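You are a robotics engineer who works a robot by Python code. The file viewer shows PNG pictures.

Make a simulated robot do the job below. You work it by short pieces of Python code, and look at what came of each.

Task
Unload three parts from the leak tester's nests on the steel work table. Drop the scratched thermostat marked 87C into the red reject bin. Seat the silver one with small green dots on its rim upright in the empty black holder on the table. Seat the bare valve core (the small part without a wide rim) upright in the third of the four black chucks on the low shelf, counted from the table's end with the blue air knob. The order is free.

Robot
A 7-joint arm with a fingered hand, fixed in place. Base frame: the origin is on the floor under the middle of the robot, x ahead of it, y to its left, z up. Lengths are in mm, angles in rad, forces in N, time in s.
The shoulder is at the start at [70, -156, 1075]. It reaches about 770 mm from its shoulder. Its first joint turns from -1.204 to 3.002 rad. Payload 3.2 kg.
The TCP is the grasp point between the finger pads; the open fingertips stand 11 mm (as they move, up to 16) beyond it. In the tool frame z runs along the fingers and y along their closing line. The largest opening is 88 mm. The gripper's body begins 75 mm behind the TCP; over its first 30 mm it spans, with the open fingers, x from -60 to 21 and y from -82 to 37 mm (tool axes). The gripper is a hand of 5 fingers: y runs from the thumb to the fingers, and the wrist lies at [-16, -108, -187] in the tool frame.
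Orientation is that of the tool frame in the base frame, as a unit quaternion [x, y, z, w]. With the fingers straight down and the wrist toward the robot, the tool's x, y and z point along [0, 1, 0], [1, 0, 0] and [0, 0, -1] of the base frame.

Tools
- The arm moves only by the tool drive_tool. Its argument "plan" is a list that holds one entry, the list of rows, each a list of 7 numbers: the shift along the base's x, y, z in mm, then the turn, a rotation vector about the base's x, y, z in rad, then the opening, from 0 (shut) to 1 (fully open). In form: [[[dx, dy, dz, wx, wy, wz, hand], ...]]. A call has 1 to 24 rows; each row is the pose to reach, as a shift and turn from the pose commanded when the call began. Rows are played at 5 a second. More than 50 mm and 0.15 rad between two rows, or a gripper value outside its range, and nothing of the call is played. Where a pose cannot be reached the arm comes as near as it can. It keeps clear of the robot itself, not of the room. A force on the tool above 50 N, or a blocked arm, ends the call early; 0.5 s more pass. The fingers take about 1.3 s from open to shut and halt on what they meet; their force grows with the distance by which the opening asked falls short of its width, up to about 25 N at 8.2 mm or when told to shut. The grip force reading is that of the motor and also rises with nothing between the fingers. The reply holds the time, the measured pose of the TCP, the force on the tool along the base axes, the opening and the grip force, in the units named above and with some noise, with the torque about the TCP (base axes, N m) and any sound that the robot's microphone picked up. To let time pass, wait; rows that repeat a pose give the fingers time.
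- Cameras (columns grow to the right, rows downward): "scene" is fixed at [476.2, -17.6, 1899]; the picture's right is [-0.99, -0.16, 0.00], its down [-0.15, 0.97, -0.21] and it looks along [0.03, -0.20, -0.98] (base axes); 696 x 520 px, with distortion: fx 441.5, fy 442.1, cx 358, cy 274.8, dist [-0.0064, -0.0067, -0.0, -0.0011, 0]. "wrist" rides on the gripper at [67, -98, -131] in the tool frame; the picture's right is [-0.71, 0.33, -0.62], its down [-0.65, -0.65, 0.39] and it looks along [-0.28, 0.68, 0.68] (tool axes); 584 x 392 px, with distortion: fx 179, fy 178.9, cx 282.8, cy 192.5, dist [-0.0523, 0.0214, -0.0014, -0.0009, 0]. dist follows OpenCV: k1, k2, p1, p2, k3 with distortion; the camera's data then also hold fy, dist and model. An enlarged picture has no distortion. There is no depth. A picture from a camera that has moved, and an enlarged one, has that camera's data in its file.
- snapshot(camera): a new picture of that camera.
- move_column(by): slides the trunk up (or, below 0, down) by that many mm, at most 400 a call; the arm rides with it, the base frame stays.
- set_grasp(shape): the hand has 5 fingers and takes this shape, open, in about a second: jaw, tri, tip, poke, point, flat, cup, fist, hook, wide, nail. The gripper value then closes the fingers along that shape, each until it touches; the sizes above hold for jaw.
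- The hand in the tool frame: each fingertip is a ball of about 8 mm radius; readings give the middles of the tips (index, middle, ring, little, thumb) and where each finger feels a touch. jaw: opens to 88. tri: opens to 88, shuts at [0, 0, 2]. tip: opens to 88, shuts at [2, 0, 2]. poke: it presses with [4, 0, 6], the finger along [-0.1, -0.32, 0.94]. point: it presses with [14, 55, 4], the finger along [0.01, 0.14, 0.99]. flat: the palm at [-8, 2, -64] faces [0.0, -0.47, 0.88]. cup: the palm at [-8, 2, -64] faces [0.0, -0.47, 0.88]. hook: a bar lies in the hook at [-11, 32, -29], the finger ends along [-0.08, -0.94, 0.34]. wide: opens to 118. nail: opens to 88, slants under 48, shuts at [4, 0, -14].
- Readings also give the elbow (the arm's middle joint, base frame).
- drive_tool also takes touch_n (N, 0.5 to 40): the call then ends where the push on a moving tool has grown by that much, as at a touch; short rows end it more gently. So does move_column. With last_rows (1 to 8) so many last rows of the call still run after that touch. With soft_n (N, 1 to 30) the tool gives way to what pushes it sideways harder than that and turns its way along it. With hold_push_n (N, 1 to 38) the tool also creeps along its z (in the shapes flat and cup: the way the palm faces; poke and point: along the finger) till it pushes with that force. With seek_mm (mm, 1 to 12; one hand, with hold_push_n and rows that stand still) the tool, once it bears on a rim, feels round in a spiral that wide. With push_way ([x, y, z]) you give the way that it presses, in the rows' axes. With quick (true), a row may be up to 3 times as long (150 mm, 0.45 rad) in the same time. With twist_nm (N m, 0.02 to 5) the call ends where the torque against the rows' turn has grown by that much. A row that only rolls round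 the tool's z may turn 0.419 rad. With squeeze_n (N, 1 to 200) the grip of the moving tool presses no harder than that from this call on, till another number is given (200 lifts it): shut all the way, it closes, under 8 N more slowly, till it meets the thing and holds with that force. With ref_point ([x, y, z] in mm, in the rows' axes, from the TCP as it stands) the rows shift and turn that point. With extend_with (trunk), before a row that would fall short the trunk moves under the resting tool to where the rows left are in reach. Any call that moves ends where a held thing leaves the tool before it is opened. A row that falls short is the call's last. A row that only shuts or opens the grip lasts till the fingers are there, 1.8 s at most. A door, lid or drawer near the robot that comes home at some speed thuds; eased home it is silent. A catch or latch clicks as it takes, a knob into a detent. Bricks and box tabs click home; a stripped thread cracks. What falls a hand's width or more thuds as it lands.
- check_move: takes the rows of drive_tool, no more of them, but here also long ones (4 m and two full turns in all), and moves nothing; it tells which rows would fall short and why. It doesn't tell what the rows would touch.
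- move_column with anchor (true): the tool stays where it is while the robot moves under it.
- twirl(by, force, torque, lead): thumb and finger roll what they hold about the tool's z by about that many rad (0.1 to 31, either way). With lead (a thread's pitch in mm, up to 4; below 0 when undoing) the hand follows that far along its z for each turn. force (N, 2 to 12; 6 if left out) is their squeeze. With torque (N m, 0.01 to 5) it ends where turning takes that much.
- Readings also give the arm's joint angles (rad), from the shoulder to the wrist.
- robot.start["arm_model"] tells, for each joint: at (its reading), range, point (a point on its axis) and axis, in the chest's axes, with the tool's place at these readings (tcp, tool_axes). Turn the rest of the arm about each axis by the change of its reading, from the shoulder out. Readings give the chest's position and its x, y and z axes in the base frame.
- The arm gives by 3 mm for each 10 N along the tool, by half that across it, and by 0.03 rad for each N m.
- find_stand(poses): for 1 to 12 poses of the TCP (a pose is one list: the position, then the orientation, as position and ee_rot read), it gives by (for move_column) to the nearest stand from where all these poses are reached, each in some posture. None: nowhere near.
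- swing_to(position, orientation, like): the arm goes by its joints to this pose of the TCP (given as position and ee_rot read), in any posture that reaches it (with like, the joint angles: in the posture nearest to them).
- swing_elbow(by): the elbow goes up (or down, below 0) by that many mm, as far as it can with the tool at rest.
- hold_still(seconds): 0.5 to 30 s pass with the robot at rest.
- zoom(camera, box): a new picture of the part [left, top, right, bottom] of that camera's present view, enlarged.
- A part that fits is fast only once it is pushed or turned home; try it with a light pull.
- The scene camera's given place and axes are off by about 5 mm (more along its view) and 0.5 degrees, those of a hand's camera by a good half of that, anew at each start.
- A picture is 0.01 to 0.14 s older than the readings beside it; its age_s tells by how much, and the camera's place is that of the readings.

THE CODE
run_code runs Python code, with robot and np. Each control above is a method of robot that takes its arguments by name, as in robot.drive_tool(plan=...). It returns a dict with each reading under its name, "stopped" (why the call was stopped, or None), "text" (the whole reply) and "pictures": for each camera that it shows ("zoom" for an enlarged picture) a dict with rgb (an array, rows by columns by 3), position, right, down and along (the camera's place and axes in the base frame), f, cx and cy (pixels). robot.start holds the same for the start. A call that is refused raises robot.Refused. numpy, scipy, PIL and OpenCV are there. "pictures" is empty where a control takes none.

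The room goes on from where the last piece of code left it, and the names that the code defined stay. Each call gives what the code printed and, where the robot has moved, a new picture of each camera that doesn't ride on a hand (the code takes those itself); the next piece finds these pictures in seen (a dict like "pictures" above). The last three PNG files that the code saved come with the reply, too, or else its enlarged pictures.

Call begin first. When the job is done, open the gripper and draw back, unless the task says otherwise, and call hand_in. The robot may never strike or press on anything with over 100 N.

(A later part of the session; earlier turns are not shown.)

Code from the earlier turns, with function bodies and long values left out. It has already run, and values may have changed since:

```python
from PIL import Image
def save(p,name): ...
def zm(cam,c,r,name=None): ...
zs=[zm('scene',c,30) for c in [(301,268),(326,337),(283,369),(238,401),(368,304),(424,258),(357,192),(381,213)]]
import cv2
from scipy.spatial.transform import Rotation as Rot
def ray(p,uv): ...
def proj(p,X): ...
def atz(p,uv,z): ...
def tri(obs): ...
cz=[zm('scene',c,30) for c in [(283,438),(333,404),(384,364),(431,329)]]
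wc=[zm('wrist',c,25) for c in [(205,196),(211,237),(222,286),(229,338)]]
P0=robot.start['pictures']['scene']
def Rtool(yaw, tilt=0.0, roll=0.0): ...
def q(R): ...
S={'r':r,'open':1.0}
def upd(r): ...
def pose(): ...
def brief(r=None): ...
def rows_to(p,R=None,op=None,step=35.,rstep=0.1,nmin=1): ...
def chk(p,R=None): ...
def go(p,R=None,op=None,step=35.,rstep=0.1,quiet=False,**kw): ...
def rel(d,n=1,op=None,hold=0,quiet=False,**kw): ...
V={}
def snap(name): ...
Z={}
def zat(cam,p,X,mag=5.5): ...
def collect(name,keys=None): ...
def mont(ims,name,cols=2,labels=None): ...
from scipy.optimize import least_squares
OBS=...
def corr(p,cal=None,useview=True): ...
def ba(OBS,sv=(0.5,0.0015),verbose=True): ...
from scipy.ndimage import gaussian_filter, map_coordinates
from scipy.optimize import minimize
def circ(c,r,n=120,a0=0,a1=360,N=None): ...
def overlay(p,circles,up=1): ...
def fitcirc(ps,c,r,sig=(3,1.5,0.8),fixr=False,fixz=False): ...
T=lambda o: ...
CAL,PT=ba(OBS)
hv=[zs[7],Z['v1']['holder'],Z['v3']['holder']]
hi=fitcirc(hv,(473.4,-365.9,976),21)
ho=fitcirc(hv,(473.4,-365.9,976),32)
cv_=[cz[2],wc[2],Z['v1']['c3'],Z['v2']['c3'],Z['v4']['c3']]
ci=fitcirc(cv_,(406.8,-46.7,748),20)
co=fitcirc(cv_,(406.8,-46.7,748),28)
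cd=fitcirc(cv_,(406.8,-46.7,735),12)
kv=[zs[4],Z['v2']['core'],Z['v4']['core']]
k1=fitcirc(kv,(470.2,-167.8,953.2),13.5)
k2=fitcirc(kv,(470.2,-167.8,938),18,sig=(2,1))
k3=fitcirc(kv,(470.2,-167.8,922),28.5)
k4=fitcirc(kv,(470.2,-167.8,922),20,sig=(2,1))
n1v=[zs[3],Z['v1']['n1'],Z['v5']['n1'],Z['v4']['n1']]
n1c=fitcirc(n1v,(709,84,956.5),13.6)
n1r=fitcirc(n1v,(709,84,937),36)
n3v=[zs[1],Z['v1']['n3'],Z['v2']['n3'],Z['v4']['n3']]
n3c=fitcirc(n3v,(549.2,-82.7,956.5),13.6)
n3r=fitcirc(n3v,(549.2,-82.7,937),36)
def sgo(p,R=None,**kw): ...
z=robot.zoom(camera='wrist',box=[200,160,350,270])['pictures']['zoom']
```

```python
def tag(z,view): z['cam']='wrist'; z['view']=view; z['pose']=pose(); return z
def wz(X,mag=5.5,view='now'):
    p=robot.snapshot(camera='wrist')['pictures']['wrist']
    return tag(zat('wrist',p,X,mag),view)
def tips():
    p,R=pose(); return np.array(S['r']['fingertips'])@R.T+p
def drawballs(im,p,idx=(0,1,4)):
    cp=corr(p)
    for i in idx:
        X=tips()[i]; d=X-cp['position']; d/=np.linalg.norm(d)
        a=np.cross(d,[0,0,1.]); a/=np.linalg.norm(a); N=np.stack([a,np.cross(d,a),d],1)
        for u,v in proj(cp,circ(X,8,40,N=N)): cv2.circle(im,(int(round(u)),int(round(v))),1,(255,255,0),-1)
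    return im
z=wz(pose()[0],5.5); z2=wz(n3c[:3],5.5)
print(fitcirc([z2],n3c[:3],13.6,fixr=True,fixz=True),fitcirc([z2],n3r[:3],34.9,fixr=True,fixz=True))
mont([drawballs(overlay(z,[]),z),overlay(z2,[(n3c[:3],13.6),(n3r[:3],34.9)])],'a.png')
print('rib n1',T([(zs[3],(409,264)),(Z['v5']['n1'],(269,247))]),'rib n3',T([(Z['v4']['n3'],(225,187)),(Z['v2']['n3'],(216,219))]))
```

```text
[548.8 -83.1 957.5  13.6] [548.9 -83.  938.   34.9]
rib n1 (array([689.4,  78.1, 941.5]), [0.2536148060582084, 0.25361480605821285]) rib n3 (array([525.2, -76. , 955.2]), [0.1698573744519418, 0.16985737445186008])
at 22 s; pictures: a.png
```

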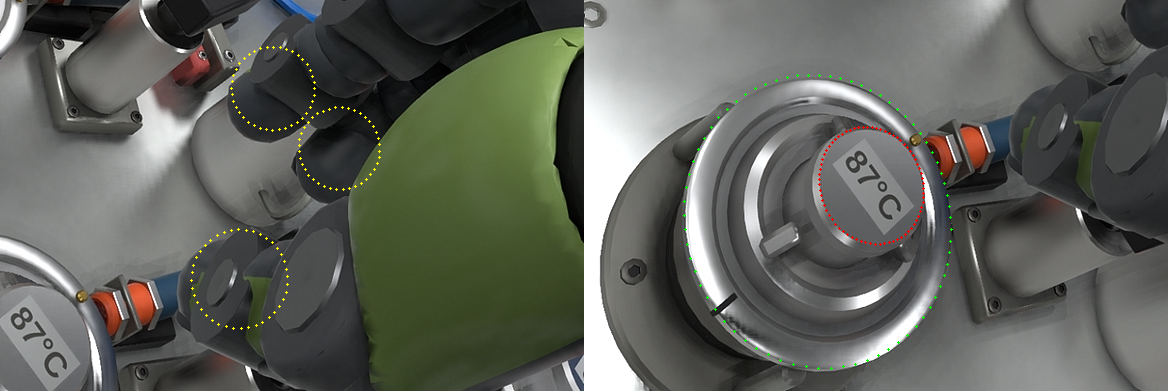

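```python
print('clamp1 pivot',T([(Z['v1']['n1'],(470,229)),(Z['v4']['n1'],(461,263))]),T([(P0,(213,366)),(Z['v1']['n1'],(470,229)),(Z['v4']['n1'],(461,263))]))
print('clamp3 pivot',T([(P0,(307,302)),(Z['v4']['n3'],(538,292))]))
cP=corr(P0)
for n,uv in dict(c1=(213,366),c1end=(186,351),c2=(262,335),c2end=(232,320),c3=(307,302),c3end=(277,287),c4=(351,270),c4end=(322,254)).items(): print(n,atz(cP,uv,975))
zb=zm('scene',(285,170),40); zb['cam']='scene'; zb['view']='scene'
vb=Z['v3']['bin']
for n,(u1,u2) in dict(a=((137,155),(866-584,18)),b=((515,70),(1012-584,318)),c=((570,305),(850-584,365)),d=((165,405),(697-584,20))).items(): print(n,T([(zb,u1),(vb,u2)]))
print('blue tip',T([(zb,(146,297)),(V['v3'],(238,98))]))
mont([zb['rgb'],vb['rgb']],'a.png')
```

```text
clamp1 pivot (array([755.7,  18.6, 978. ]), [0.40840932825902443, 0.4084093282591759]) (array([760. ,  18.6, 975.5]), [2.160824206900844, 0.5653556738572736, 1.8433254976045599])
clamp3 pivot (array([ 596.4, -145.3,  976. ]), [2.1185332932447682, 2.118533293244795])
c1 [761.1  16.6 975. ]
c1end [822.5  -4.  975. ]
c2 [675.4 -60.7 975. ]
c2end [743.3 -81.2 975. ]
c3 [ 596.1 -143.3  975. ]
c3end [ 664.6 -164.7  975. ]
c4 [ 515.9 -226.2  975. ]
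c4end [ 583.3 -251.   975. ]
a (array([ 773.2, -438.7,  996.7]), [6.524842105931455, 6.524842105931351])
b (array([ 655.1, -506.1,  979.1]), [1.5207226357645278, 1.5207226357646622])
c (array([ 618.9, -422.4,  982. ]), [0.4555169979077342, 0.4555169979078432])
d (array([ 748.1, -363.8,  984.6]), [1.1899364811808384, 1.189936481180897])
blue tip (array([ 730.5, -355.3, 1086.4]), [2.2565416256262445, 2.2565416256263733])
at 22 s; pictures: a.png
```

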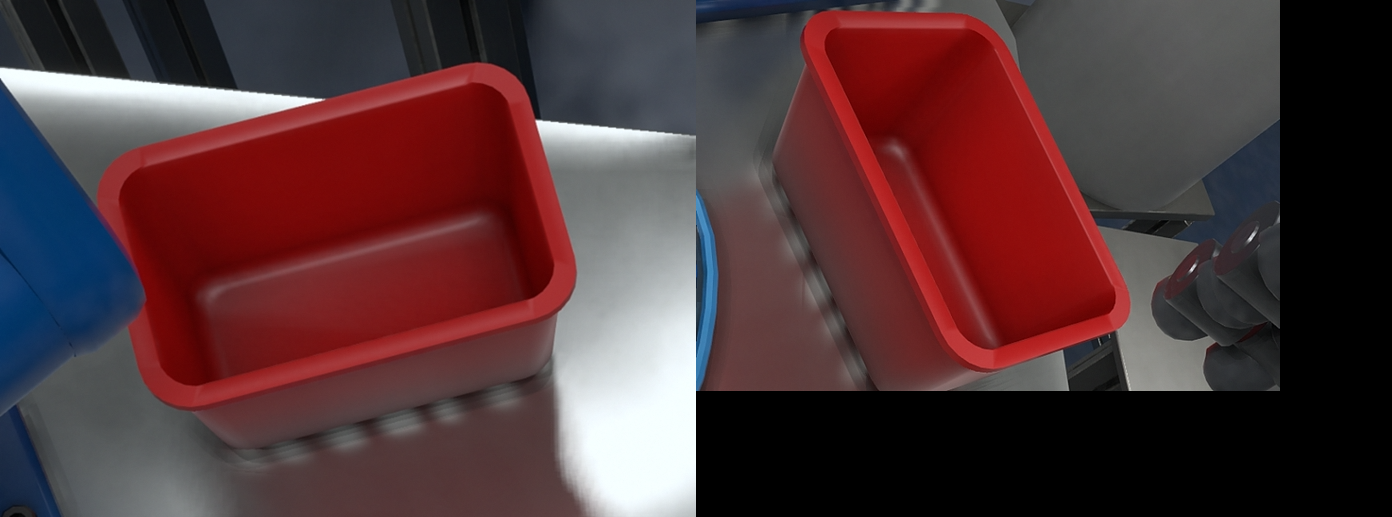

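```python
def fine(p,R,n=2,tol=0.4,**kw):
    for i in range(n):
        p0,R0=pose()
        if np.linalg.norm(p0-p)<tol and np.linalg.norm(Rot.from_matrix(R@R0.T).as_rotvec())<0.004: break
        rows=rows_to(p,R); rows+=[rows[-1]]
        r=upd(robot.drive_tool(plan=[rows],**kw))
        if r['stopped']: break
    brief()
Rg=Rtool(8,8)
sgo((548,-83.1,985),Rg,op=0.42)
fine(np.array((548,-83.1,975)),Rg,touch_n=3)
z=wz(n3c[:3],5.5)
print(fitcirc([z],n3c[:3],13.6,fixr=True,fixz=True),fitcirc([z],n3r[:3],34.9,fixr=True,fixz=True)); print(tips())
mont([drawballs(overlay(z,[(n3c[:3],13.6),(n3r[:3],34.9)]),z)],'a.png',1)
```

```text
t 23.0 pos [545.9, -85.0, 984.7] q [0.654, 0.753, 0.053, 0.047] F [0.1, -0.4, -0.1] M [0.01, 0.01, 0.02] w 38.3 gf 0.0 elbow [230.2, -343.4, 1079.3] chestz 1068.9 stopped None
   > joints allow a turn about the tool's z of: [2.443, -0.524]
t 24.6 pos [548.2, -82.8, 974.9] q [0.655, 0.753, 0.049, 0.045] F [-0.1, 0.2, -0.1] M [0.03, -0.01, 0.03] w 38.3 gf 0.1 elbow [230.7, -347.7, 1076.4] chestz 1068.9 stopped None
   > joints allow a turn about the tool's z of: [2.443, -0.524]
[549.4 -83.9 957.5  13.6] [549.4 -83.7 938.   34.9]
[[ 573.1  -70.6  975.3]
 [ 575.8  -88.5  975.3]
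 [ 542.5 -111.4 1021.9]
 [ 540.6 -126.  1025.6]
 [ 522.5  -86.1  969.8]]
at 25 s; pictures: scene, a.png
```

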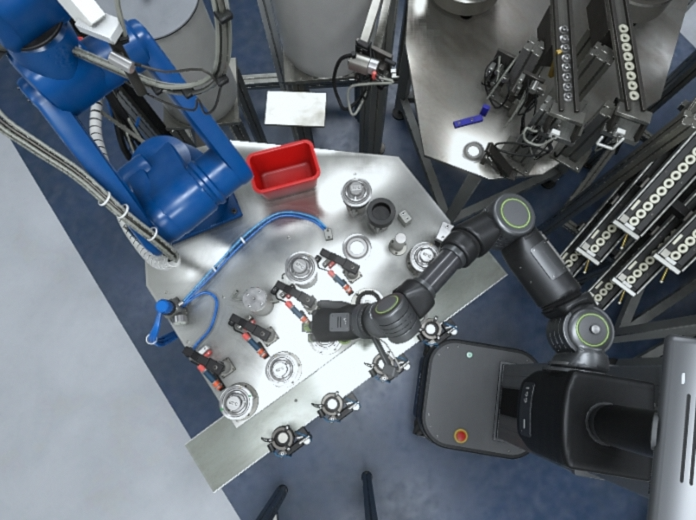

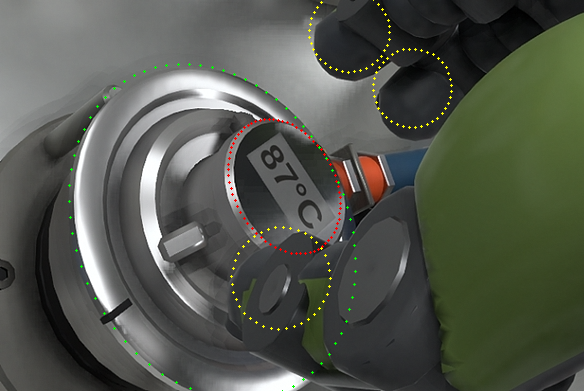

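```python
rel((0.2,-0.8,-13),n=4,touch_n=2)
if not S['r']['stopped']: rel((0,0,-14),n=14,touch_n=2)
print(tips())
z=wz(n3c[:3],4.5)
mont([drawballs(overlay(z,[(n3c[:3],13.6),(n3r[:3],34.9)]),z)],'a.png',1)
```

```text
t 26.0 pos [547.9, -83.4, 961.6] q [0.655, 0.753, 0.049, 0.045] F [0.8, 0.5, -0.6] M [0.01, -0.06, -0.01] w 38.3 gf 0.1 elbow [236.6, -347.4, 1070.6] chestz 1066.0 stopped None
   > joints allow a turn about the tool's z of: [2.443, -0.524]
t 28.6 pos [547.6, -84.3, 953.6] q [0.655, 0.753, 0.048, 0.044] F [0.4, -0.6, 0.4] M [0.02, 0.0, 0.03] w 40.3 gf 0.1 elbow [231.4, -347.0, 1068.5] chestz 1066.0 stopped stopped in row 11: the force on the tool changed by as much as was asked; the commanded pose now lies on the row's line, as far along as the tool got
   > joints allow a turn about the tool's z of: [2.443, -0.524]
   > stopped in row 11: the force on the tool changed by as much as was asked; the commanded pose now lies on the row's line, as far along as the tool got
[[ 572.5  -72.1  953.9]
 [ 575.3  -90.   953.9]
 [ 542.  -112.9 1000.7]
 [ 540.1 -127.5 1004.3]
 [ 519.8  -88.8  947.6]]
at 29 s; pictures: scene, a.png
```

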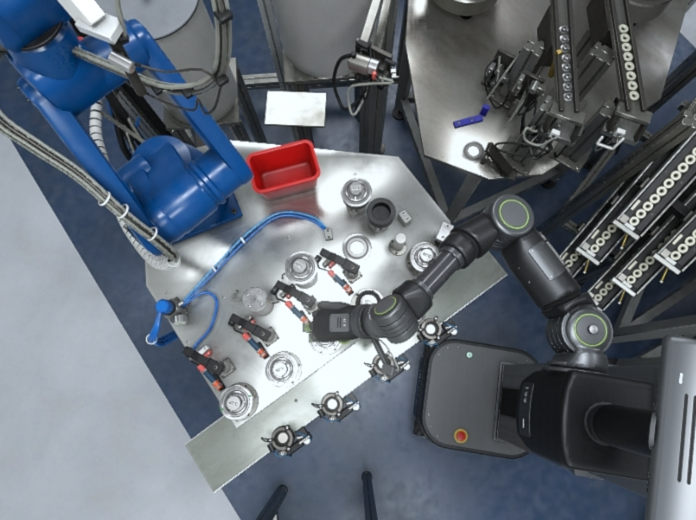

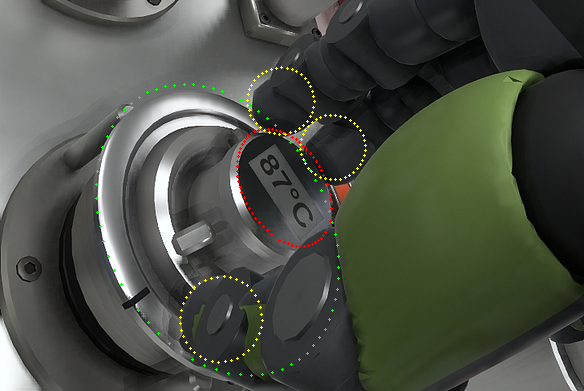

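```python
rel((0.5,0.6,0.5),n=1,quiet=True)
r=rel((0,0,0),op=0.0,hold=2,squeeze_n=15)
print(r['text']); print(tips())
z=wz(n3c[:3],4.5)
mont([drawballs(overlay(z,[(n3c[:3],13.6),(n3r[:3],34.9)]),z)],'a.png',1)
```

```text
t 31.8 pos [547.4, -85.0, 955.4] q [0.655, 0.752, 0.048, 0.044] F [-0.6, -1.8, 1.2] M [-0.02, 0.05, -0.05] w 24.3 gf 14.6 elbow [231.4, -347.0, 1068.5] chestz 1065.4 stopped None
   > mean force: [-0.57, -0.85, 0.57]
   > touch: [[8.7, 18.6, 0.9], [-5.7, 13.1, 2.7], -, -, [1.1, -10.8, 4.1]]
   > joints allow a turn about the tool's z of: [2.443, -0.524]
t: 31.8
position: [547.4, -85.0, 955.4]
ee_rot: [0.655, 0.752, 0.048, 0.044]
ft_force: [-0.6, -1.8, 1.2]
mean force: [-0.57, -0.85, 0.57]
moment: [-0.02, 0.05, -0.05]
gripper_width: 24.3
grip_force: 14.6
shape: tri
fingertips: [[9.2, 24.1, 3.8], [-10.1, 16.7, 3.0], [-28.1, -3.5, -53.0], [-41.6, -7.1, -57.5], [-0.3, -14.8, 0.9]]
touch: [[8.7, 18.6, 0.9], [-5.7, 13.1, 2.7], -, -, [1.1, -10.8, 4.1]]
joint angles: [1.55, 0.983, 1.789, 1.957, 1.049, 1.241, -2.258]
elbow: [231.4, -347.0, 1068.5]
joints allow a turn about the tool's z of: [2.443, -0.524]
trunk travel left (down, up): [-691.0, 149.0]
chest position: [1.6, -1.9, 1065.4]
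chest axes: [[1.0, -0.0001, -0.0004], [0.0001, 1.0, 0.0018], [0.0004, -0.0018, 1.0]]
[[ 570.3  -72.5  954.7]
 [ 565.6  -92.7  954.6]
 [ 541.  -114.1 1007.6]
 [ 538.7 -128.  1011.6]
 [ 533.   -87.3  952.6]]
at 32 s; pictures: scene, a.png
```

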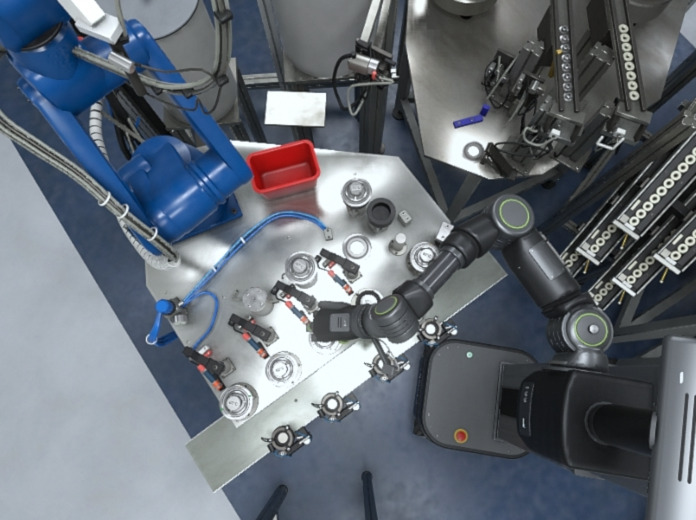

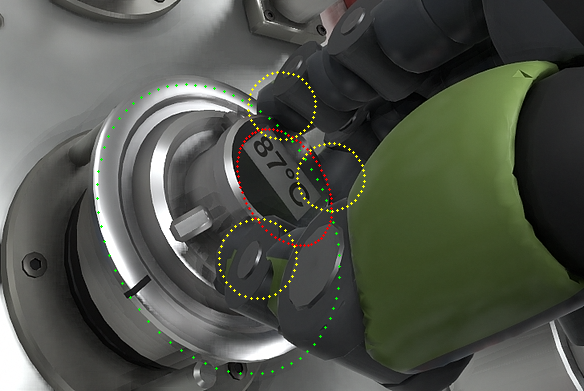

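```python
def edgecost(cp,G,P):
    uv=proj(cp,P); tg=np.gradient(uv,axis=0); tg/=np.linalg.norm(tg,axis=1)[:,None]+1e-9
    a=map_coordinates(G[0],[uv[:,1],uv[:,0]],order=1); b=map_coordinates(G[1],[uv[:,1],uv[:,0]],order=1)
    return -np.sqrt(np.abs(a*tg[:,1]-b*tg[:,0])+1e-6).sum()
def fitpts(items,x0,prior=None):
    # items: (picture, [(dz,r,[(u,v)...]) ...]) circles on one axis; x=(x,y,z,rx,ry)
    def res(x):
        N=Rot.from_rotvec([x[3],x[4],0]).as_matrix(); out=[]
        for p,cs in items:
            cp=corr(p)
            for dz,r,pts in cs:
                if r==0:
                    out+=list(proj(cp,x[:3]+N[:,2]*dz)-pts[0]); continue
                uv=proj(cp,circ(x[:3]+N[:,2]*dz,r,1440,N=N))
                for pt in pts: out.append(np.min(np.linalg.norm(uv-pt,axis=1)))
        if prior is not None: out+=list((x-x0)/prior)
        return np.array(out)
    s=least_squares(res,np.array(x0,float),x_scale=[1,1,1,.03,.03],diff_step=None,jac='3-point')
    return s.x,res(s.x)
z=wz(n3c[:3],6); zA=z
im=cv2.resize(z['rgb'],None,fx=2,fy=2,interpolation=cv2.INTER_CUBIC); Image.fromarray(im).save('a.png')
print(fitcirc([z],n3r[:3]+[1,2,0],34.9,fixr=True))
```

```text
[550.7 -80.2 938.1  34.9]
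at 32 s; pictures: a.png
```

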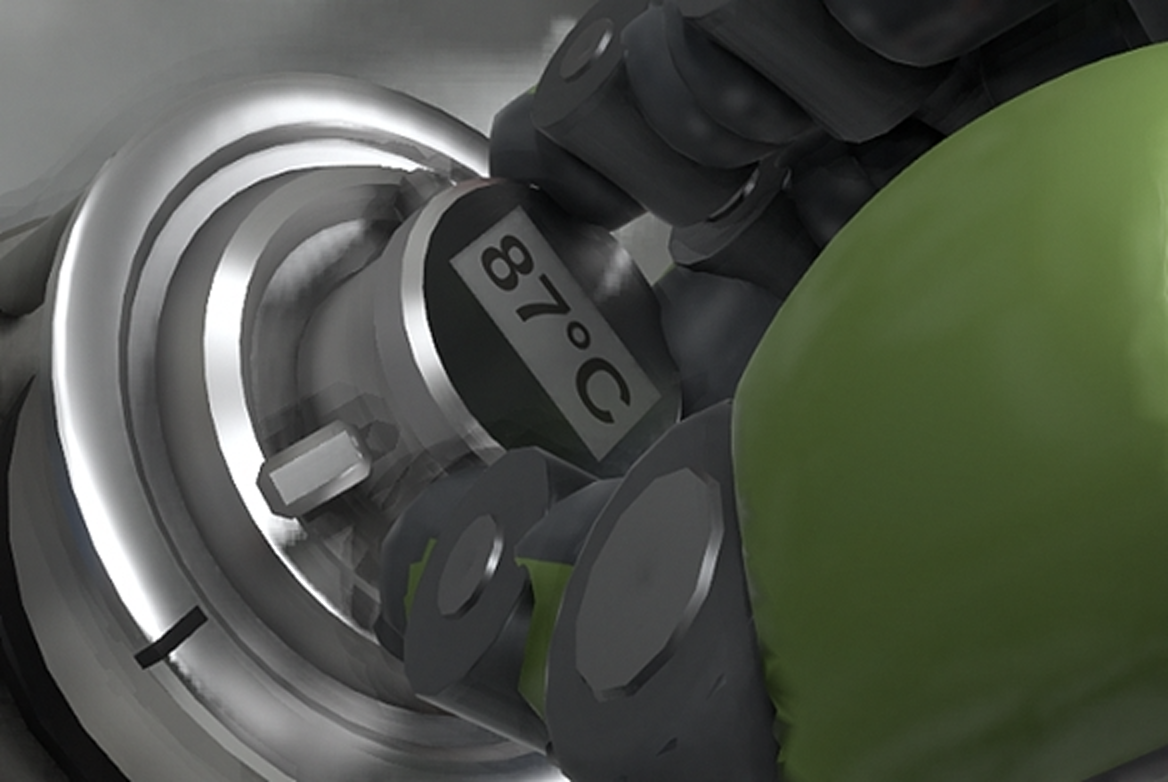

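```python
rel((0,0,0),op=0.42,hold=1)
z=wz(n3c[:3],5.5)
c1_=fitcirc([z],[550.7,-80.2,938],34.9,fixr=True,fixz=True); c2_=fitcirc([z],[550.7,-80.2,957.5],13.6,fixr=True,fixz=True); print(c1_,c2_)
cc=(c1_[:2]+c2_[:2])/2
h=np.array([np.cos(np.radians(8)),np.sin(np.radians(8))]); lft=np.array([-h[1],h[0]])
tgt=np.array(list(cc-1.0*h+0.3*lft)+[954.8]); print(tgt)
fine(tgt,Rg,n=3,touch_n=3)
r=rel((0,0,0),op=0.0,hold=2,squeeze_n=4); print(r['fingertips'])
r=rel((0,0,0),op=0.0,hold=2,squeeze_n=16); print(r['fingertips'])
z=wz(n3c[:3],5.5)
c1_=fitcirc([z],c1_[:3],34.9,fixr=True,fixz=True); c2_=fitcirc([z],c2_[:3],13.6,fixr=True,fixz=True); print(c1_,c2_)
mont([drawballs(overlay(z,[(c2_[:3],13.6),(c1_[:3],34.9)]),z)],'a.png',1)
```

```text
t 33.1 pos [548.4, -82.2, 954.7] q [0.654, 0.753, 0.049, 0.044] F [-0.5, -0.3, 0.2] M [0.02, -0.02, -0.03] w 37.8 gf 0.0 elbow [231.4, -347.0, 1068.5] chestz 1065.7 stopped None
   > mean force: [-0.38, -1.48, 0.57]
   > joints allow a turn about the tool's z of: [2.443, -0.524]
[549.4 -80.9 938.   34.9] [549.3 -80.9 957.5  13.6]
[548.3 -80.7 954.8]
t 35.3 pos [548.3, -79.9, 954.7] q [0.654, 0.753, 0.052, 0.047] F [-0.3, -0.3, 0.9] M [-0.02, 0.02, -0.02] w 38.4 gf 0.1 elbow [231.3, -344.8, 1069.3] chestz 1065.7 stopped None
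   > touch: [-, -, -, -, [3.8, -31.3, 12.3]]
   > joints allow a turn about the tool's z of: [2.443, -0.524]
t 36.8 pos [548.0, -80.4, 955.1] q [0.654, 0.753, 0.051, 0.047] F [-0.8, 0.3, 1.8] M [-0.03, 0.1, -0.02] w 20.8 gf 4.6 elbow [234.4, -347.1, 1067.9] chestz 1065.7 stopped None
   > mean force: [-0.04, -0.13, 1.48]
   > touch: [[6.5, 16.6, 0.5], [-6.8, 16.2, 3.0], -, -, [-1.5, -15.4, 7.4]]
   > joints allow a turn about the tool's z of: [2.443, -0.524]
[[10.6, 21.0, 3.3], [-9.8, 21.0, 3.7], [-28.1, -4.0, -49.1], [-41.6, -6.7, -55.7], [0.0, -17.9, 2.6]]
t 37.6 pos [548.0, -80.7, 955.1] q [0.655, 0.753, 0.051, 0.047] F [-0.7, 0.0, 2.5] M [-0.07, 0.11, -0.08] w 20.2 gf 15.7 elbow [234.4, -347.1, 1067.9] chestz 1065.7 stopped None
   > mean force: [-0.37, 0.79, 2.37]
   > touch: [[7.1, 16.6, 1.0], [-6.9, 16.3, 3.3], -, -, [-1.8, -15.1, 6.4]]
   > joints allow a turn about the tool's z of: [2.443, -0.524]
[[9.5, 20.4, 2.9], [-8.9, 19.9, 3.9], [-27.6, -3.9, -54.3], [-42.1, -5.3, -58.9], [0.0, -17.9, 2.6]]
[550.  -80.9 938.   34.9] [550.  -81.1 957.5  13.6]
at 38 s; pictures: scene, a.png
```

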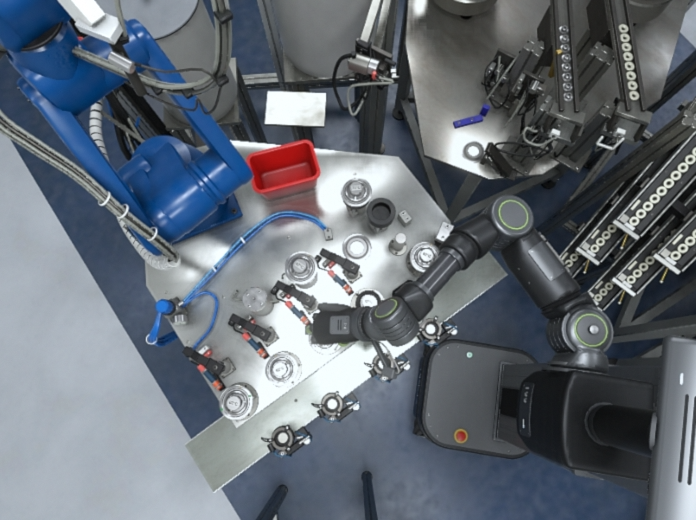

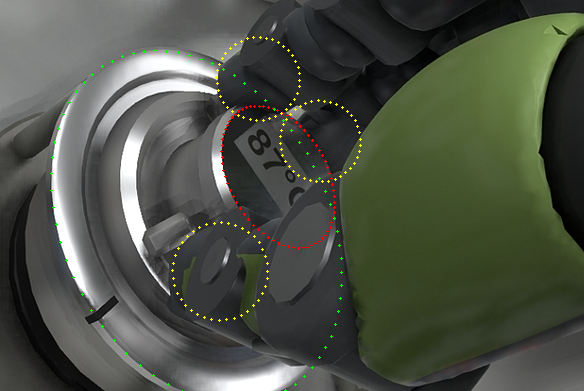

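```python
r=rel((0,0,6),n=3,hold=3); print(r['fingertips'])
if not r['stopped']:
    r=rel((0,0,44),n=11,hold=3); print(r['fingertips'])
p,R=pose()
z=wz(p+[0,0,-20],4)
c1_=fitcirc([z],[550,-81,938+p[2]-955.1],34.9,fixr=True,fixz=True); c2_=fitcirc([z],[550,-81,957.5+p[2]-955.1],13.6,fixr=True,fixz=True); print(c1_,c2_)
mont([overlay(z,[(c2_[:3],13.6),(c1_[:3],34.9)]),snap('w')['rgb']],'a.png',2)
```

```text
t 38.9 pos [548.1, -80.1, 959.5] q [0.654, 0.753, 0.051, 0.048] F [-0.6, -1.0, -1.5] M [-0.02, 0.01, -0.02] w 20.6 gf 16.3 elbow [231.8, -346.3, 1070.9] chestz 1065.7 stopped None
   > mean force: [-0.06, -0.33, -0.71]
   > touch: [[7.5, 15.5, 0.8], [-6.9, 16.2, 2.2], -, -, [-2.4, -12.5, 3.8]]
   > joints allow a turn about the tool's z of: [2.443, -0.524]
[[10.0, 18.7, 3.2], [-8.9, 19.9, 3.9], [-27.6, -2.4, -54.9], [-42.7, -5.1, -60.1], [-0.4, -16.9, 2.7]]
t 41.8 pos [547.4, -80.2, 1001.6] q [0.654, 0.753, 0.052, 0.047] F [-0.6, -0.2, -1.2] M [0.03, -0.03, -0.01] w 20.6 gf 15.9 elbow [239.4, -340.3, 1087.4] chestz 1065.7 stopped None
   > mean force: [0.07, 0.19, -0.71]
   > touch: [[7.6, 14.9, 1.7], [-7.0, 16.0, 2.7], -, -, [-0.7, -11.0, 3.4]]
   > joints allow a turn about the tool's z of: [2.269, -0.524]
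[[10.0, 18.7, 3.2], [-8.9, 19.9, 3.9], [-27.6, -2.4, -54.9], [-42.7, -5.1, -60.1], [-0.4, -17.0, 2.6]]
[550.8 -79.5 984.5  34.9] [ 550.6  -80.  1004.    13.6]
at 42 s; pictures: scene, w.png, a.png
```

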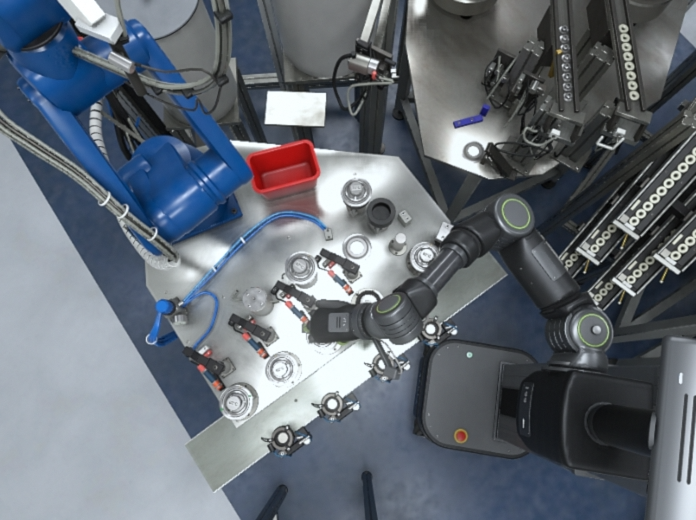

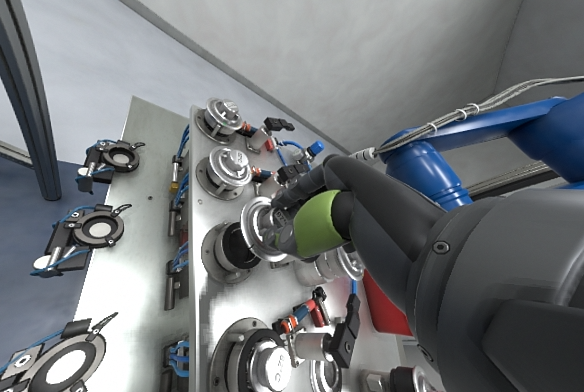

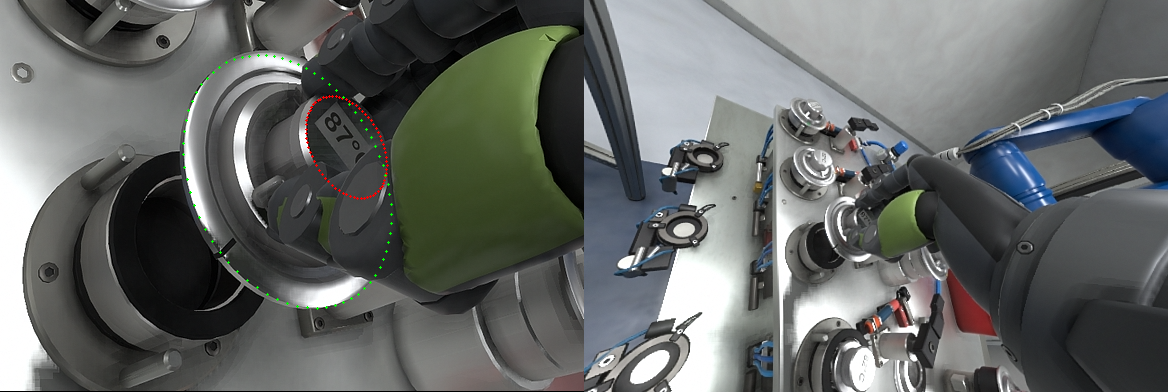

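```python
def Nmat(rx,ry): return Rot.from_rotvec([rx,ry,0]).as_matrix()
def fitpart(p,x0,circs,sig=(2.5,1.2,0.7),masks=(),free=(0,1,2,3,4)):
    # circs: (dz,r,weight); masks: polygons in the picture to leave out
    cp=corr(p); x=np.array(x0,float); free=list(free)
    M=np.ones(p['rgb'].shape[:2],np.uint8)
    for m in masks: cv2.fillPoly(M,[np.array(m,np.int32)],0)
    g=np.log(p['rgb'].astype(float).mean(2)+15)
    for s in sig:
        G=(gaussian_filter(g,s,order=(0,1)),gaussian_filter(g,s,order=(1,0)))
        N=Nmat(*x[3:]); keep=[]
        for dz,r,w in circs:
            uv=proj(cp,circ(x[:3]+N[:,2]*dz,r,240,N=N)); keep.append(map_coordinates(M,[uv[:,1],uv[:,0]],order=0)>0)
        def cost(yf):
            y=x.copy(); y[free]=yf; N=Nmat(*y[3:]); t=0
            for (dz,r,w),k in zip(circs,keep):
                uv=proj(cp,circ(y[:3]+N[:,2]*dz,r,240,N=N)); tg=np.roll(uv,-1,0)-np.roll(uv,1,0); tg/=np.linalg.norm(tg,axis=1)[:,None]
                a=map_coordinates(G[0],[uv[:,1],uv[:,0]],order=1); b=map_coordinates(G[1],[uv[:,1],uv[:,0]],order=1)
                t-=w*(np.sqrt(np.abs(a*tg[:,1]-b*tg[:,0])+1e-6)*k).mean()
            return t
        for rep in range(2):
            st=(np.array([1,1,1,.04,.04])*s*0.3)[free]
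            x[free]=minimize(cost,x[free],method='Nelder-Mead',options=dict(initial_simplex=np.vstack([x[free],x[free]+np.diag(st)]),xatol=.002,fatol=1e-7,maxiter=1500)).x
    return x
def partov(p,x,circs,up=1):
    N=Nmat(*x[3:]); return overlay(p,[(x[:3]+N[:,2]*dz,r,N) for dz,r,w in circs],up)
def show(x): return (np.round(x[:3],1).tolist(),'tilt deg',np.round(np.degrees(x[3:]),1).tolist())
TH=[(0,34.9,1),(19.5,13.6,0.6)]
zB=z
mk=[[(300,0),(300,80),(330,98),(365,95),(400,150),(350,160),(300,170),(265,200),(268,235),(330,275),(385,290),(584,330),(584,0)]]
x=fitpart(zB,[550.8,-79.5,984.5,0,0],TH,masks=mk); print(show(x))
Image.fromarray(partov(zB,x,TH,2)).save('a.png')
print(chk((560,-100,1075),Rg))
print(robot.find_stand(poses=[[685,-442,1010]+q(Rtool(-30,12))]))
```

```text
([550.9, -79.2, 985.5], 'tilt deg', [1.1, -2.8])
every row is in reach
fingertips at the last pose, as now bent (base frame): [[579.0, -88.0, 1077.0], [583.0, -106.0, 1076.0], [555.0, -129.0, 1131.0], [554.0, -144.0, 1136.0], [545.0, -102.0, 1073.0]]
{'stopped': None, 'text': 'by: None', 'by': None, 'pictures': {}}
at 42 s; pictures: scene, a.png
```

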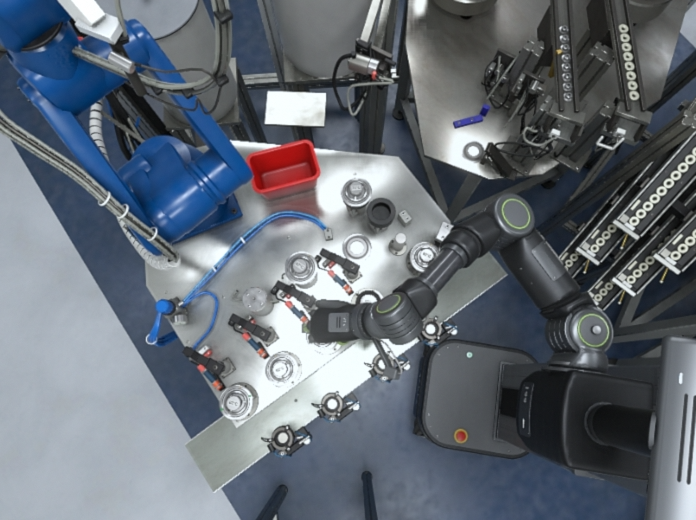

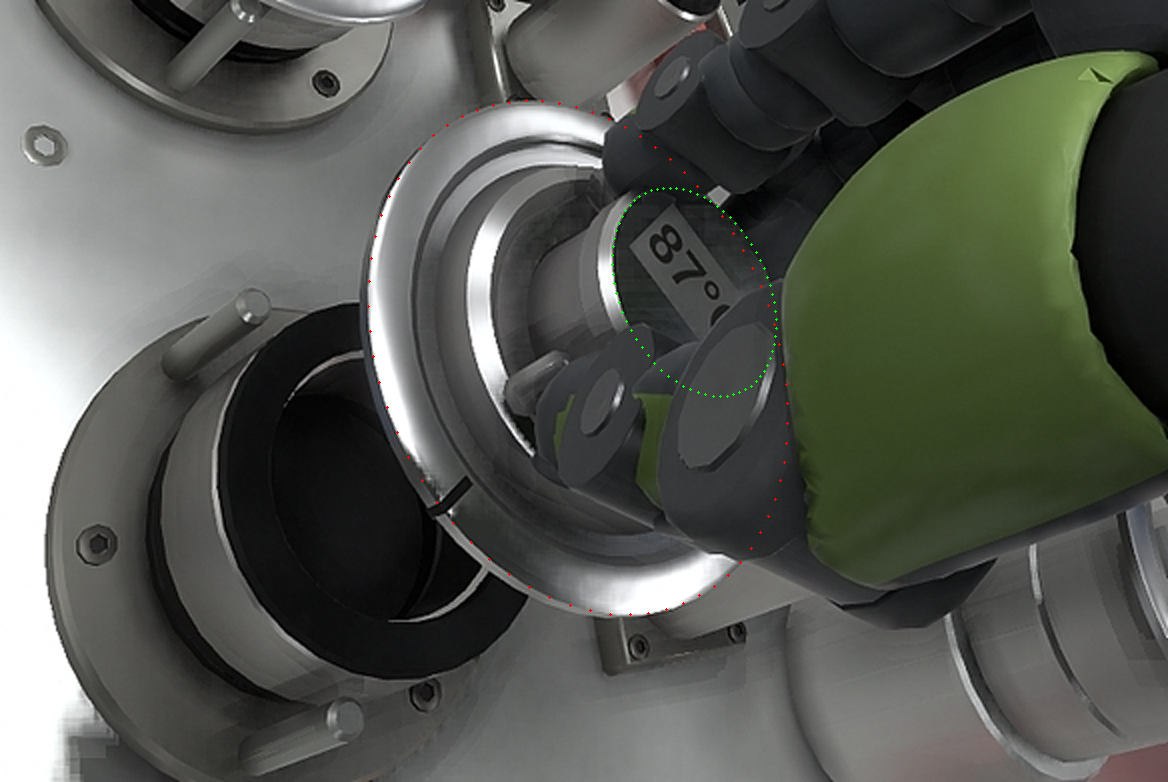

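```python
def plane(p,a,b):
    o,d1=ray(corr(p),a); _,d2=ray(corr(p),b); n=np.cross(d1,d2); return o,n/np.linalg.norm(n)
o,n=plane(V['v3'],(250,92),(352,0))
for uv in [(250,175),(240,158),(220,132),(200,106),(170,67)]:
    oo,d=ray(cP,uv); t=((o-oo)@n)/(d@n); print(uv,oo+d*t)
czb=corr(zb)
for uv in [(135,170),(480,82),(520,110),(552,275),(530,298),(190,385),(160,360),(120,195)]: print(atz(czb,uv,982))
sgo((548,-85,1085),Rg,step=20)
print(chk((555,-400,1085),Rtool(-28,10)))
```

```text
(250, 175) [ 741.6 -362.8 1076. ]
(240, 158) [ 756.4 -379.4 1111.4]
(220, 132) [ 790.6 -407.3 1149.4]
(200, 106) [ 822.5 -433.3 1184.7]
(170, 67) [ 866.6 -469.2 1233.6]
[ 777. -447.  982.]
[ 665.  -499.4  982. ]
[ 649.2 -491.2  982. ]
[ 627.2 -431.9  982. ]
[ 633.1 -422.2  982. ]
[ 741.9 -372.   982. ]
[ 753.9 -379.3  982. ]
[ 780.1 -437.   982. ]
t 43.2 pos [548.5, -85.5, 1088.3] q [0.654, 0.754, 0.054, 0.043] F [0.3, 0.9, -0.6] M [0.0, 0.01, 0.02] w 20.6 gf 15.9 elbow [248.9, -325.4, 1115.7] chestz 1068.3 stopped None
   > touch: [[7.3, 15.3, 0.8], [-7.4, 16.1, 3.0], -, -, [0.2, -10.6, 2.6]]
   > joints allow a turn about the tool's z of: [1.92, -0.349]
every row is in reach
fingertips at the last pose, as now bent (base frame): [[577.0, -400.0, 1084.0], [570.0, -417.0, 1083.0], [532.0, -418.0, 1138.0], [522.0, -429.0, 1142.0], [541.0, -392.0, 1079.0]]
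at 43 s; pictures: scene
```

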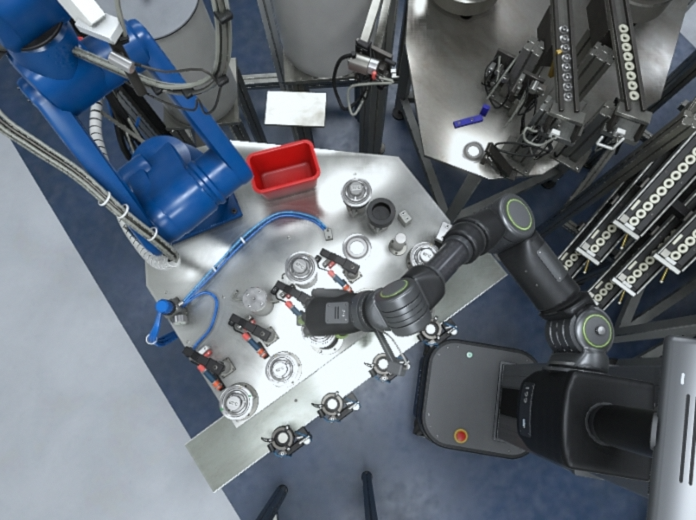

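```python
r=upd(robot.move_column(by=90,anchor=True)); brief()
sgo((560,-400,1090),Rtool(-28,10),step=20,rstep=0.05)
print(chk((685,-440,1060),Rtool(-28,12)))
p=snap('w')
```

```text
t 45.0 pos [548.7, -85.2, 1086.3] q [0.654, 0.753, 0.055, 0.044] F [0.3, -1.0, -1.2] M [0.03, 0.0, 0.0] w 20.6 gf 16.1 elbow [232.4, -344.7, 1170.7] chestz 1153.5 stopped None
   > touch: [[7.3, 15.8, 2.1], [-7.0, 15.0, 2.8], -, -, [0.2, -11.0, 3.2]]
t 48.8 pos [560.8, -400.4, 1090.1] q [0.853, 0.514, 0.042, 0.075] F [-0.7, -0.4, -1.2] M [0.0, 0.0, -0.01] w 21.6 gf 16.3 elbow [142.3, -392.1, 1168.7] chestz 1153.6 stopped None
   > touch: [[7.0, 14.9, 1.1], [-8.1, 16.3, 3.3], -, -, [0.4, -11.7, 2.9]]
   > joints allow a turn about the tool's z of: [1.745, -0.349]
every row is in reach
fingertips at the last pose, as now bent (base frame): [[706.0, -439.0, 1062.0], [698.0, -458.0, 1062.0], [659.0, -457.0, 1114.0], [650.0, -468.0, 1118.0], [671.0, -431.0, 1055.0]]
at 49 s; pictures: scene, w.png
```

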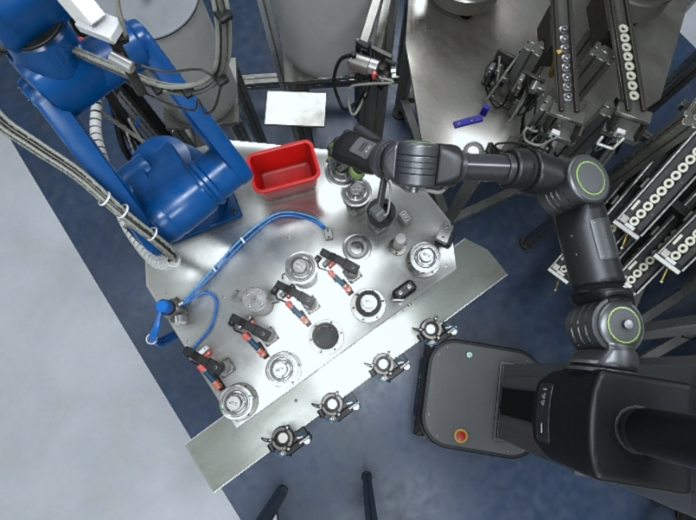

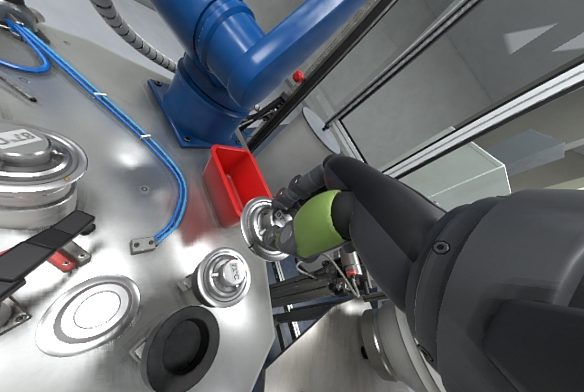

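```python
sgo((685,-440,1060),Rtool(-28,12),step=15,rstep=0.05,touch_n=6)
p,R=pose(); z=wz((700,-435,1000),3)
im=overlay(z,[((p[0]+3,p[1]-1,982),35)])
for uv in proj(corr(z),[[777,-447,982],[665,-499.4,982],[649.2,-491.2,982],[627.2,-431.9,982],[633.1,-422.2,982],[741.9,-372,982],[753.9,-379.3,982],[780,-437,982]]): cv2.circle(im,tuple(int(a) for a in uv),2,(0,255,0),-1)
mont([im,snap('w')['rgb']],'a.png')
```

```text
t 54.7 pos [684.7, -440.9, 1060.7] q [0.854, 0.509, 0.055, 0.088] F [-0.4, 0.3, -1.6] M [-0.03, -0.02, 0.0] w 20.8 gf 16.1 elbow [255.6, -321.8, 1168.2] chestz 1149.4 stopped None
   > touch: [[6.5, 15.2, 1.8], [-7.0, 15.8, 2.7], -, -, [-1.0, -12.4, 2.6]]
   > joints allow a turn about the tool's z of: [0.524, -0.175]
at 55 s; pictures: scene, w.png, a.png
```

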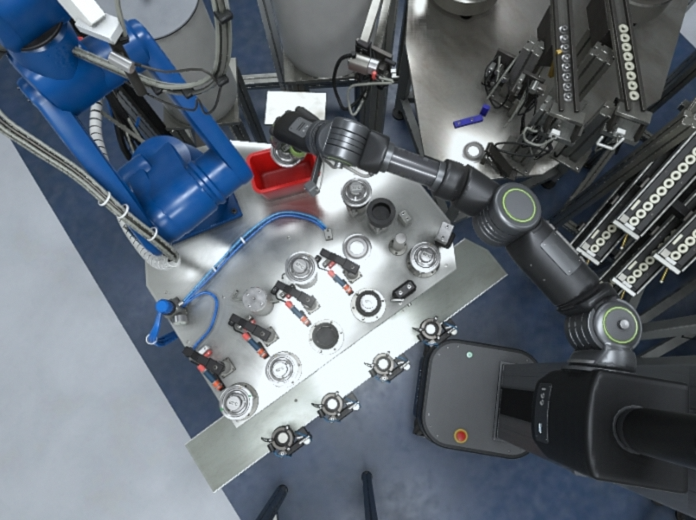

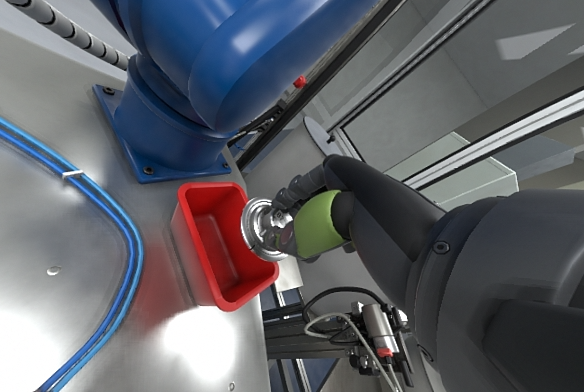

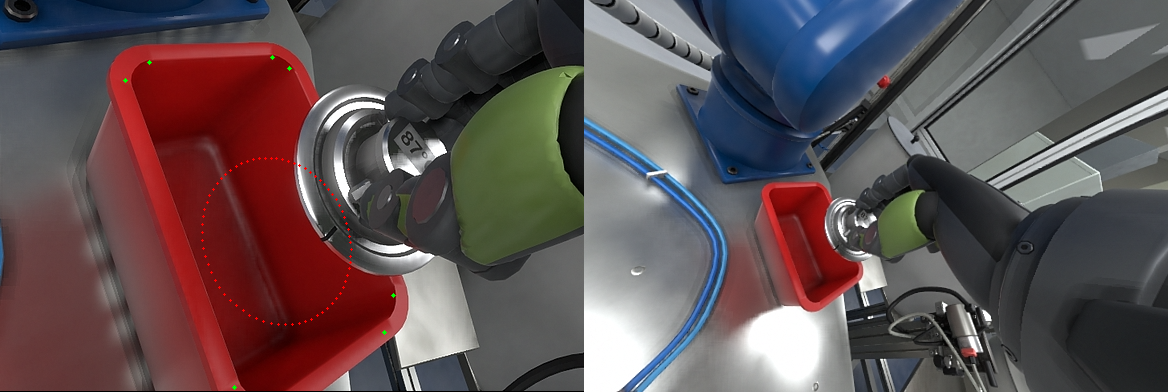

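```python
sgo((685,-439.5,1020),Rtool(-28,11),step=10,touch_n=2.5)
if not S['r']['stopped']: sgo((685,-439.5,988),Rtool(-28,11),step=5,touch_n=2)
z=wz((690,-438,985),3)
mont([z['rgb'],snap('w')['rgb']],'a.png')
```

```text
t 57.1 pos [685.8, -437.4, 1019.0] q [0.852, 0.513, 0.051, 0.085] F [-0.4, 0.3, -1.2] M [0.0, 0.02, 0.02] w 20.8 gf 15.8 elbow [253.4, -322.3, 1154.3] chestz 1149.4 stopped None
   > touch: [[6.4, 15.7, 2.1], [-7.0, 15.9, 2.6], -, -, [0.8, -12.0, 3.3]]
   > joints allow a turn about the tool's z of: [0.524, -0.175]
t 59.0 pos [683.3, -440.2, 989.3] q [0.854, 0.513, 0.047, 0.079] F [0.7, -0.4, -0.5] M [0.03, 0.0, 0.04] w 20.8 gf 15.9 elbow [254.7, -326.1, 1144.1] chestz 1149.4 stopped None
   > touch: [[7.1, 14.6, 2.0], [-6.6, 15.9, 3.1], -, -, [-0.2, -12.2, 2.9]]
   > joints allow a turn about the tool's z of: [0.524, -0.175]
at 59 s; pictures: scene, w.png, a.png
```

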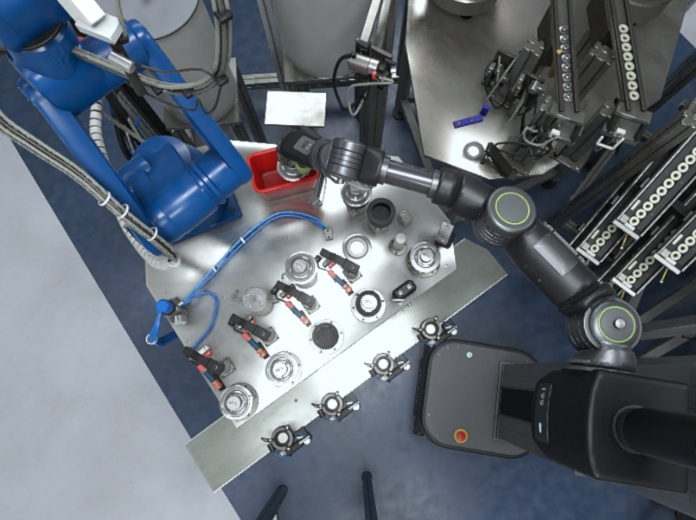

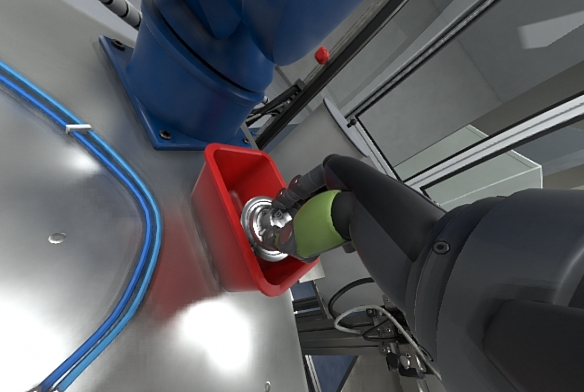

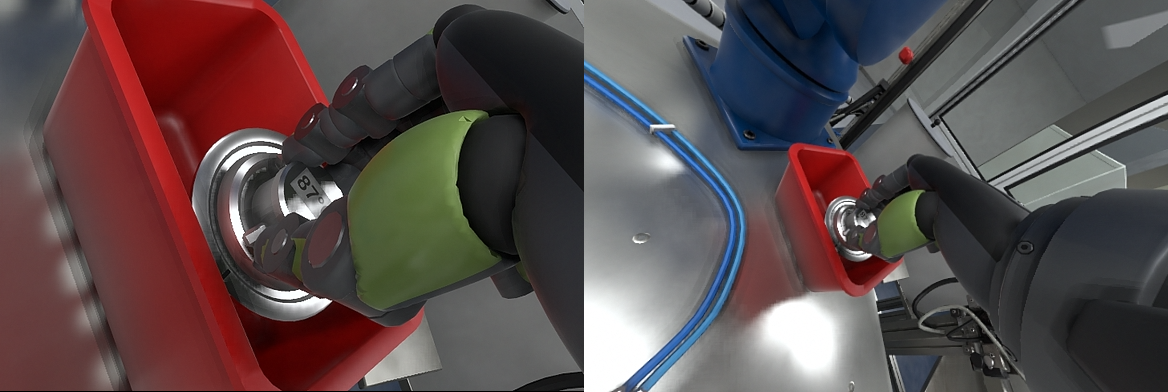

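```python
rel((1,0.7,-10),n=4,touch_n=2)
rel((0,0,0),op=0.45,hold=3)
sgo((680,-440,1060),Rtool(-28,12),step=15)
z=wz((700,-435,940),3)
mont([z['rgb'],snap('w')['rgb']],'a.png')
```

```text
t 60.2 pos [685.6, -439.7, 978.5] q [0.854, 0.513, 0.047, 0.079] F [-0.4, 0.1, -0.3] M [0.02, -0.02, -0.01] w 20.9 gf 16.2 elbow [255.0, -321.5, 1141.7] chestz 1149.4 stopped None
   > touch: [[7.0, 15.3, 2.3], [-6.9, 16.2, 3.0], -, -, [-0.6, -11.5, 3.4]]
   > joints allow a turn about the tool's z of: [0.524, -0.175]
t 62.0 pos [685.5, -439.5, 978.8] q [0.854, 0.513, 0.047, 0.079] F [0.9, -0.4, 0.6] M [0.03, 0.01, -0.01] w 41.2 gf 0.0 elbow [255.0, -321.5, 1141.7] chestz 1149.4 stopped None
   > mean force: [0.28, -0.14, 0.15]
   > touch: [-, -, -, -, [4.0, -40.7, -7.8]]
   > joints allow a turn about the tool's z of: [0.524, -0.175]
t 63.8 pos [680.7, -438.5, 1061.9] q [0.853, 0.512, 0.052, 0.089] F [0.5, -0.4, 0.3] M [-0.01, 0.03, 0.01] w 41.6 gf 0.1 elbow [247.6, -327.0, 1170.4] chestz 1149.4 stopped None
   > joints allow a turn about the tool's z of: [0.698, -0.175]
at 64 s; pictures: scene, w.png, a.png
```

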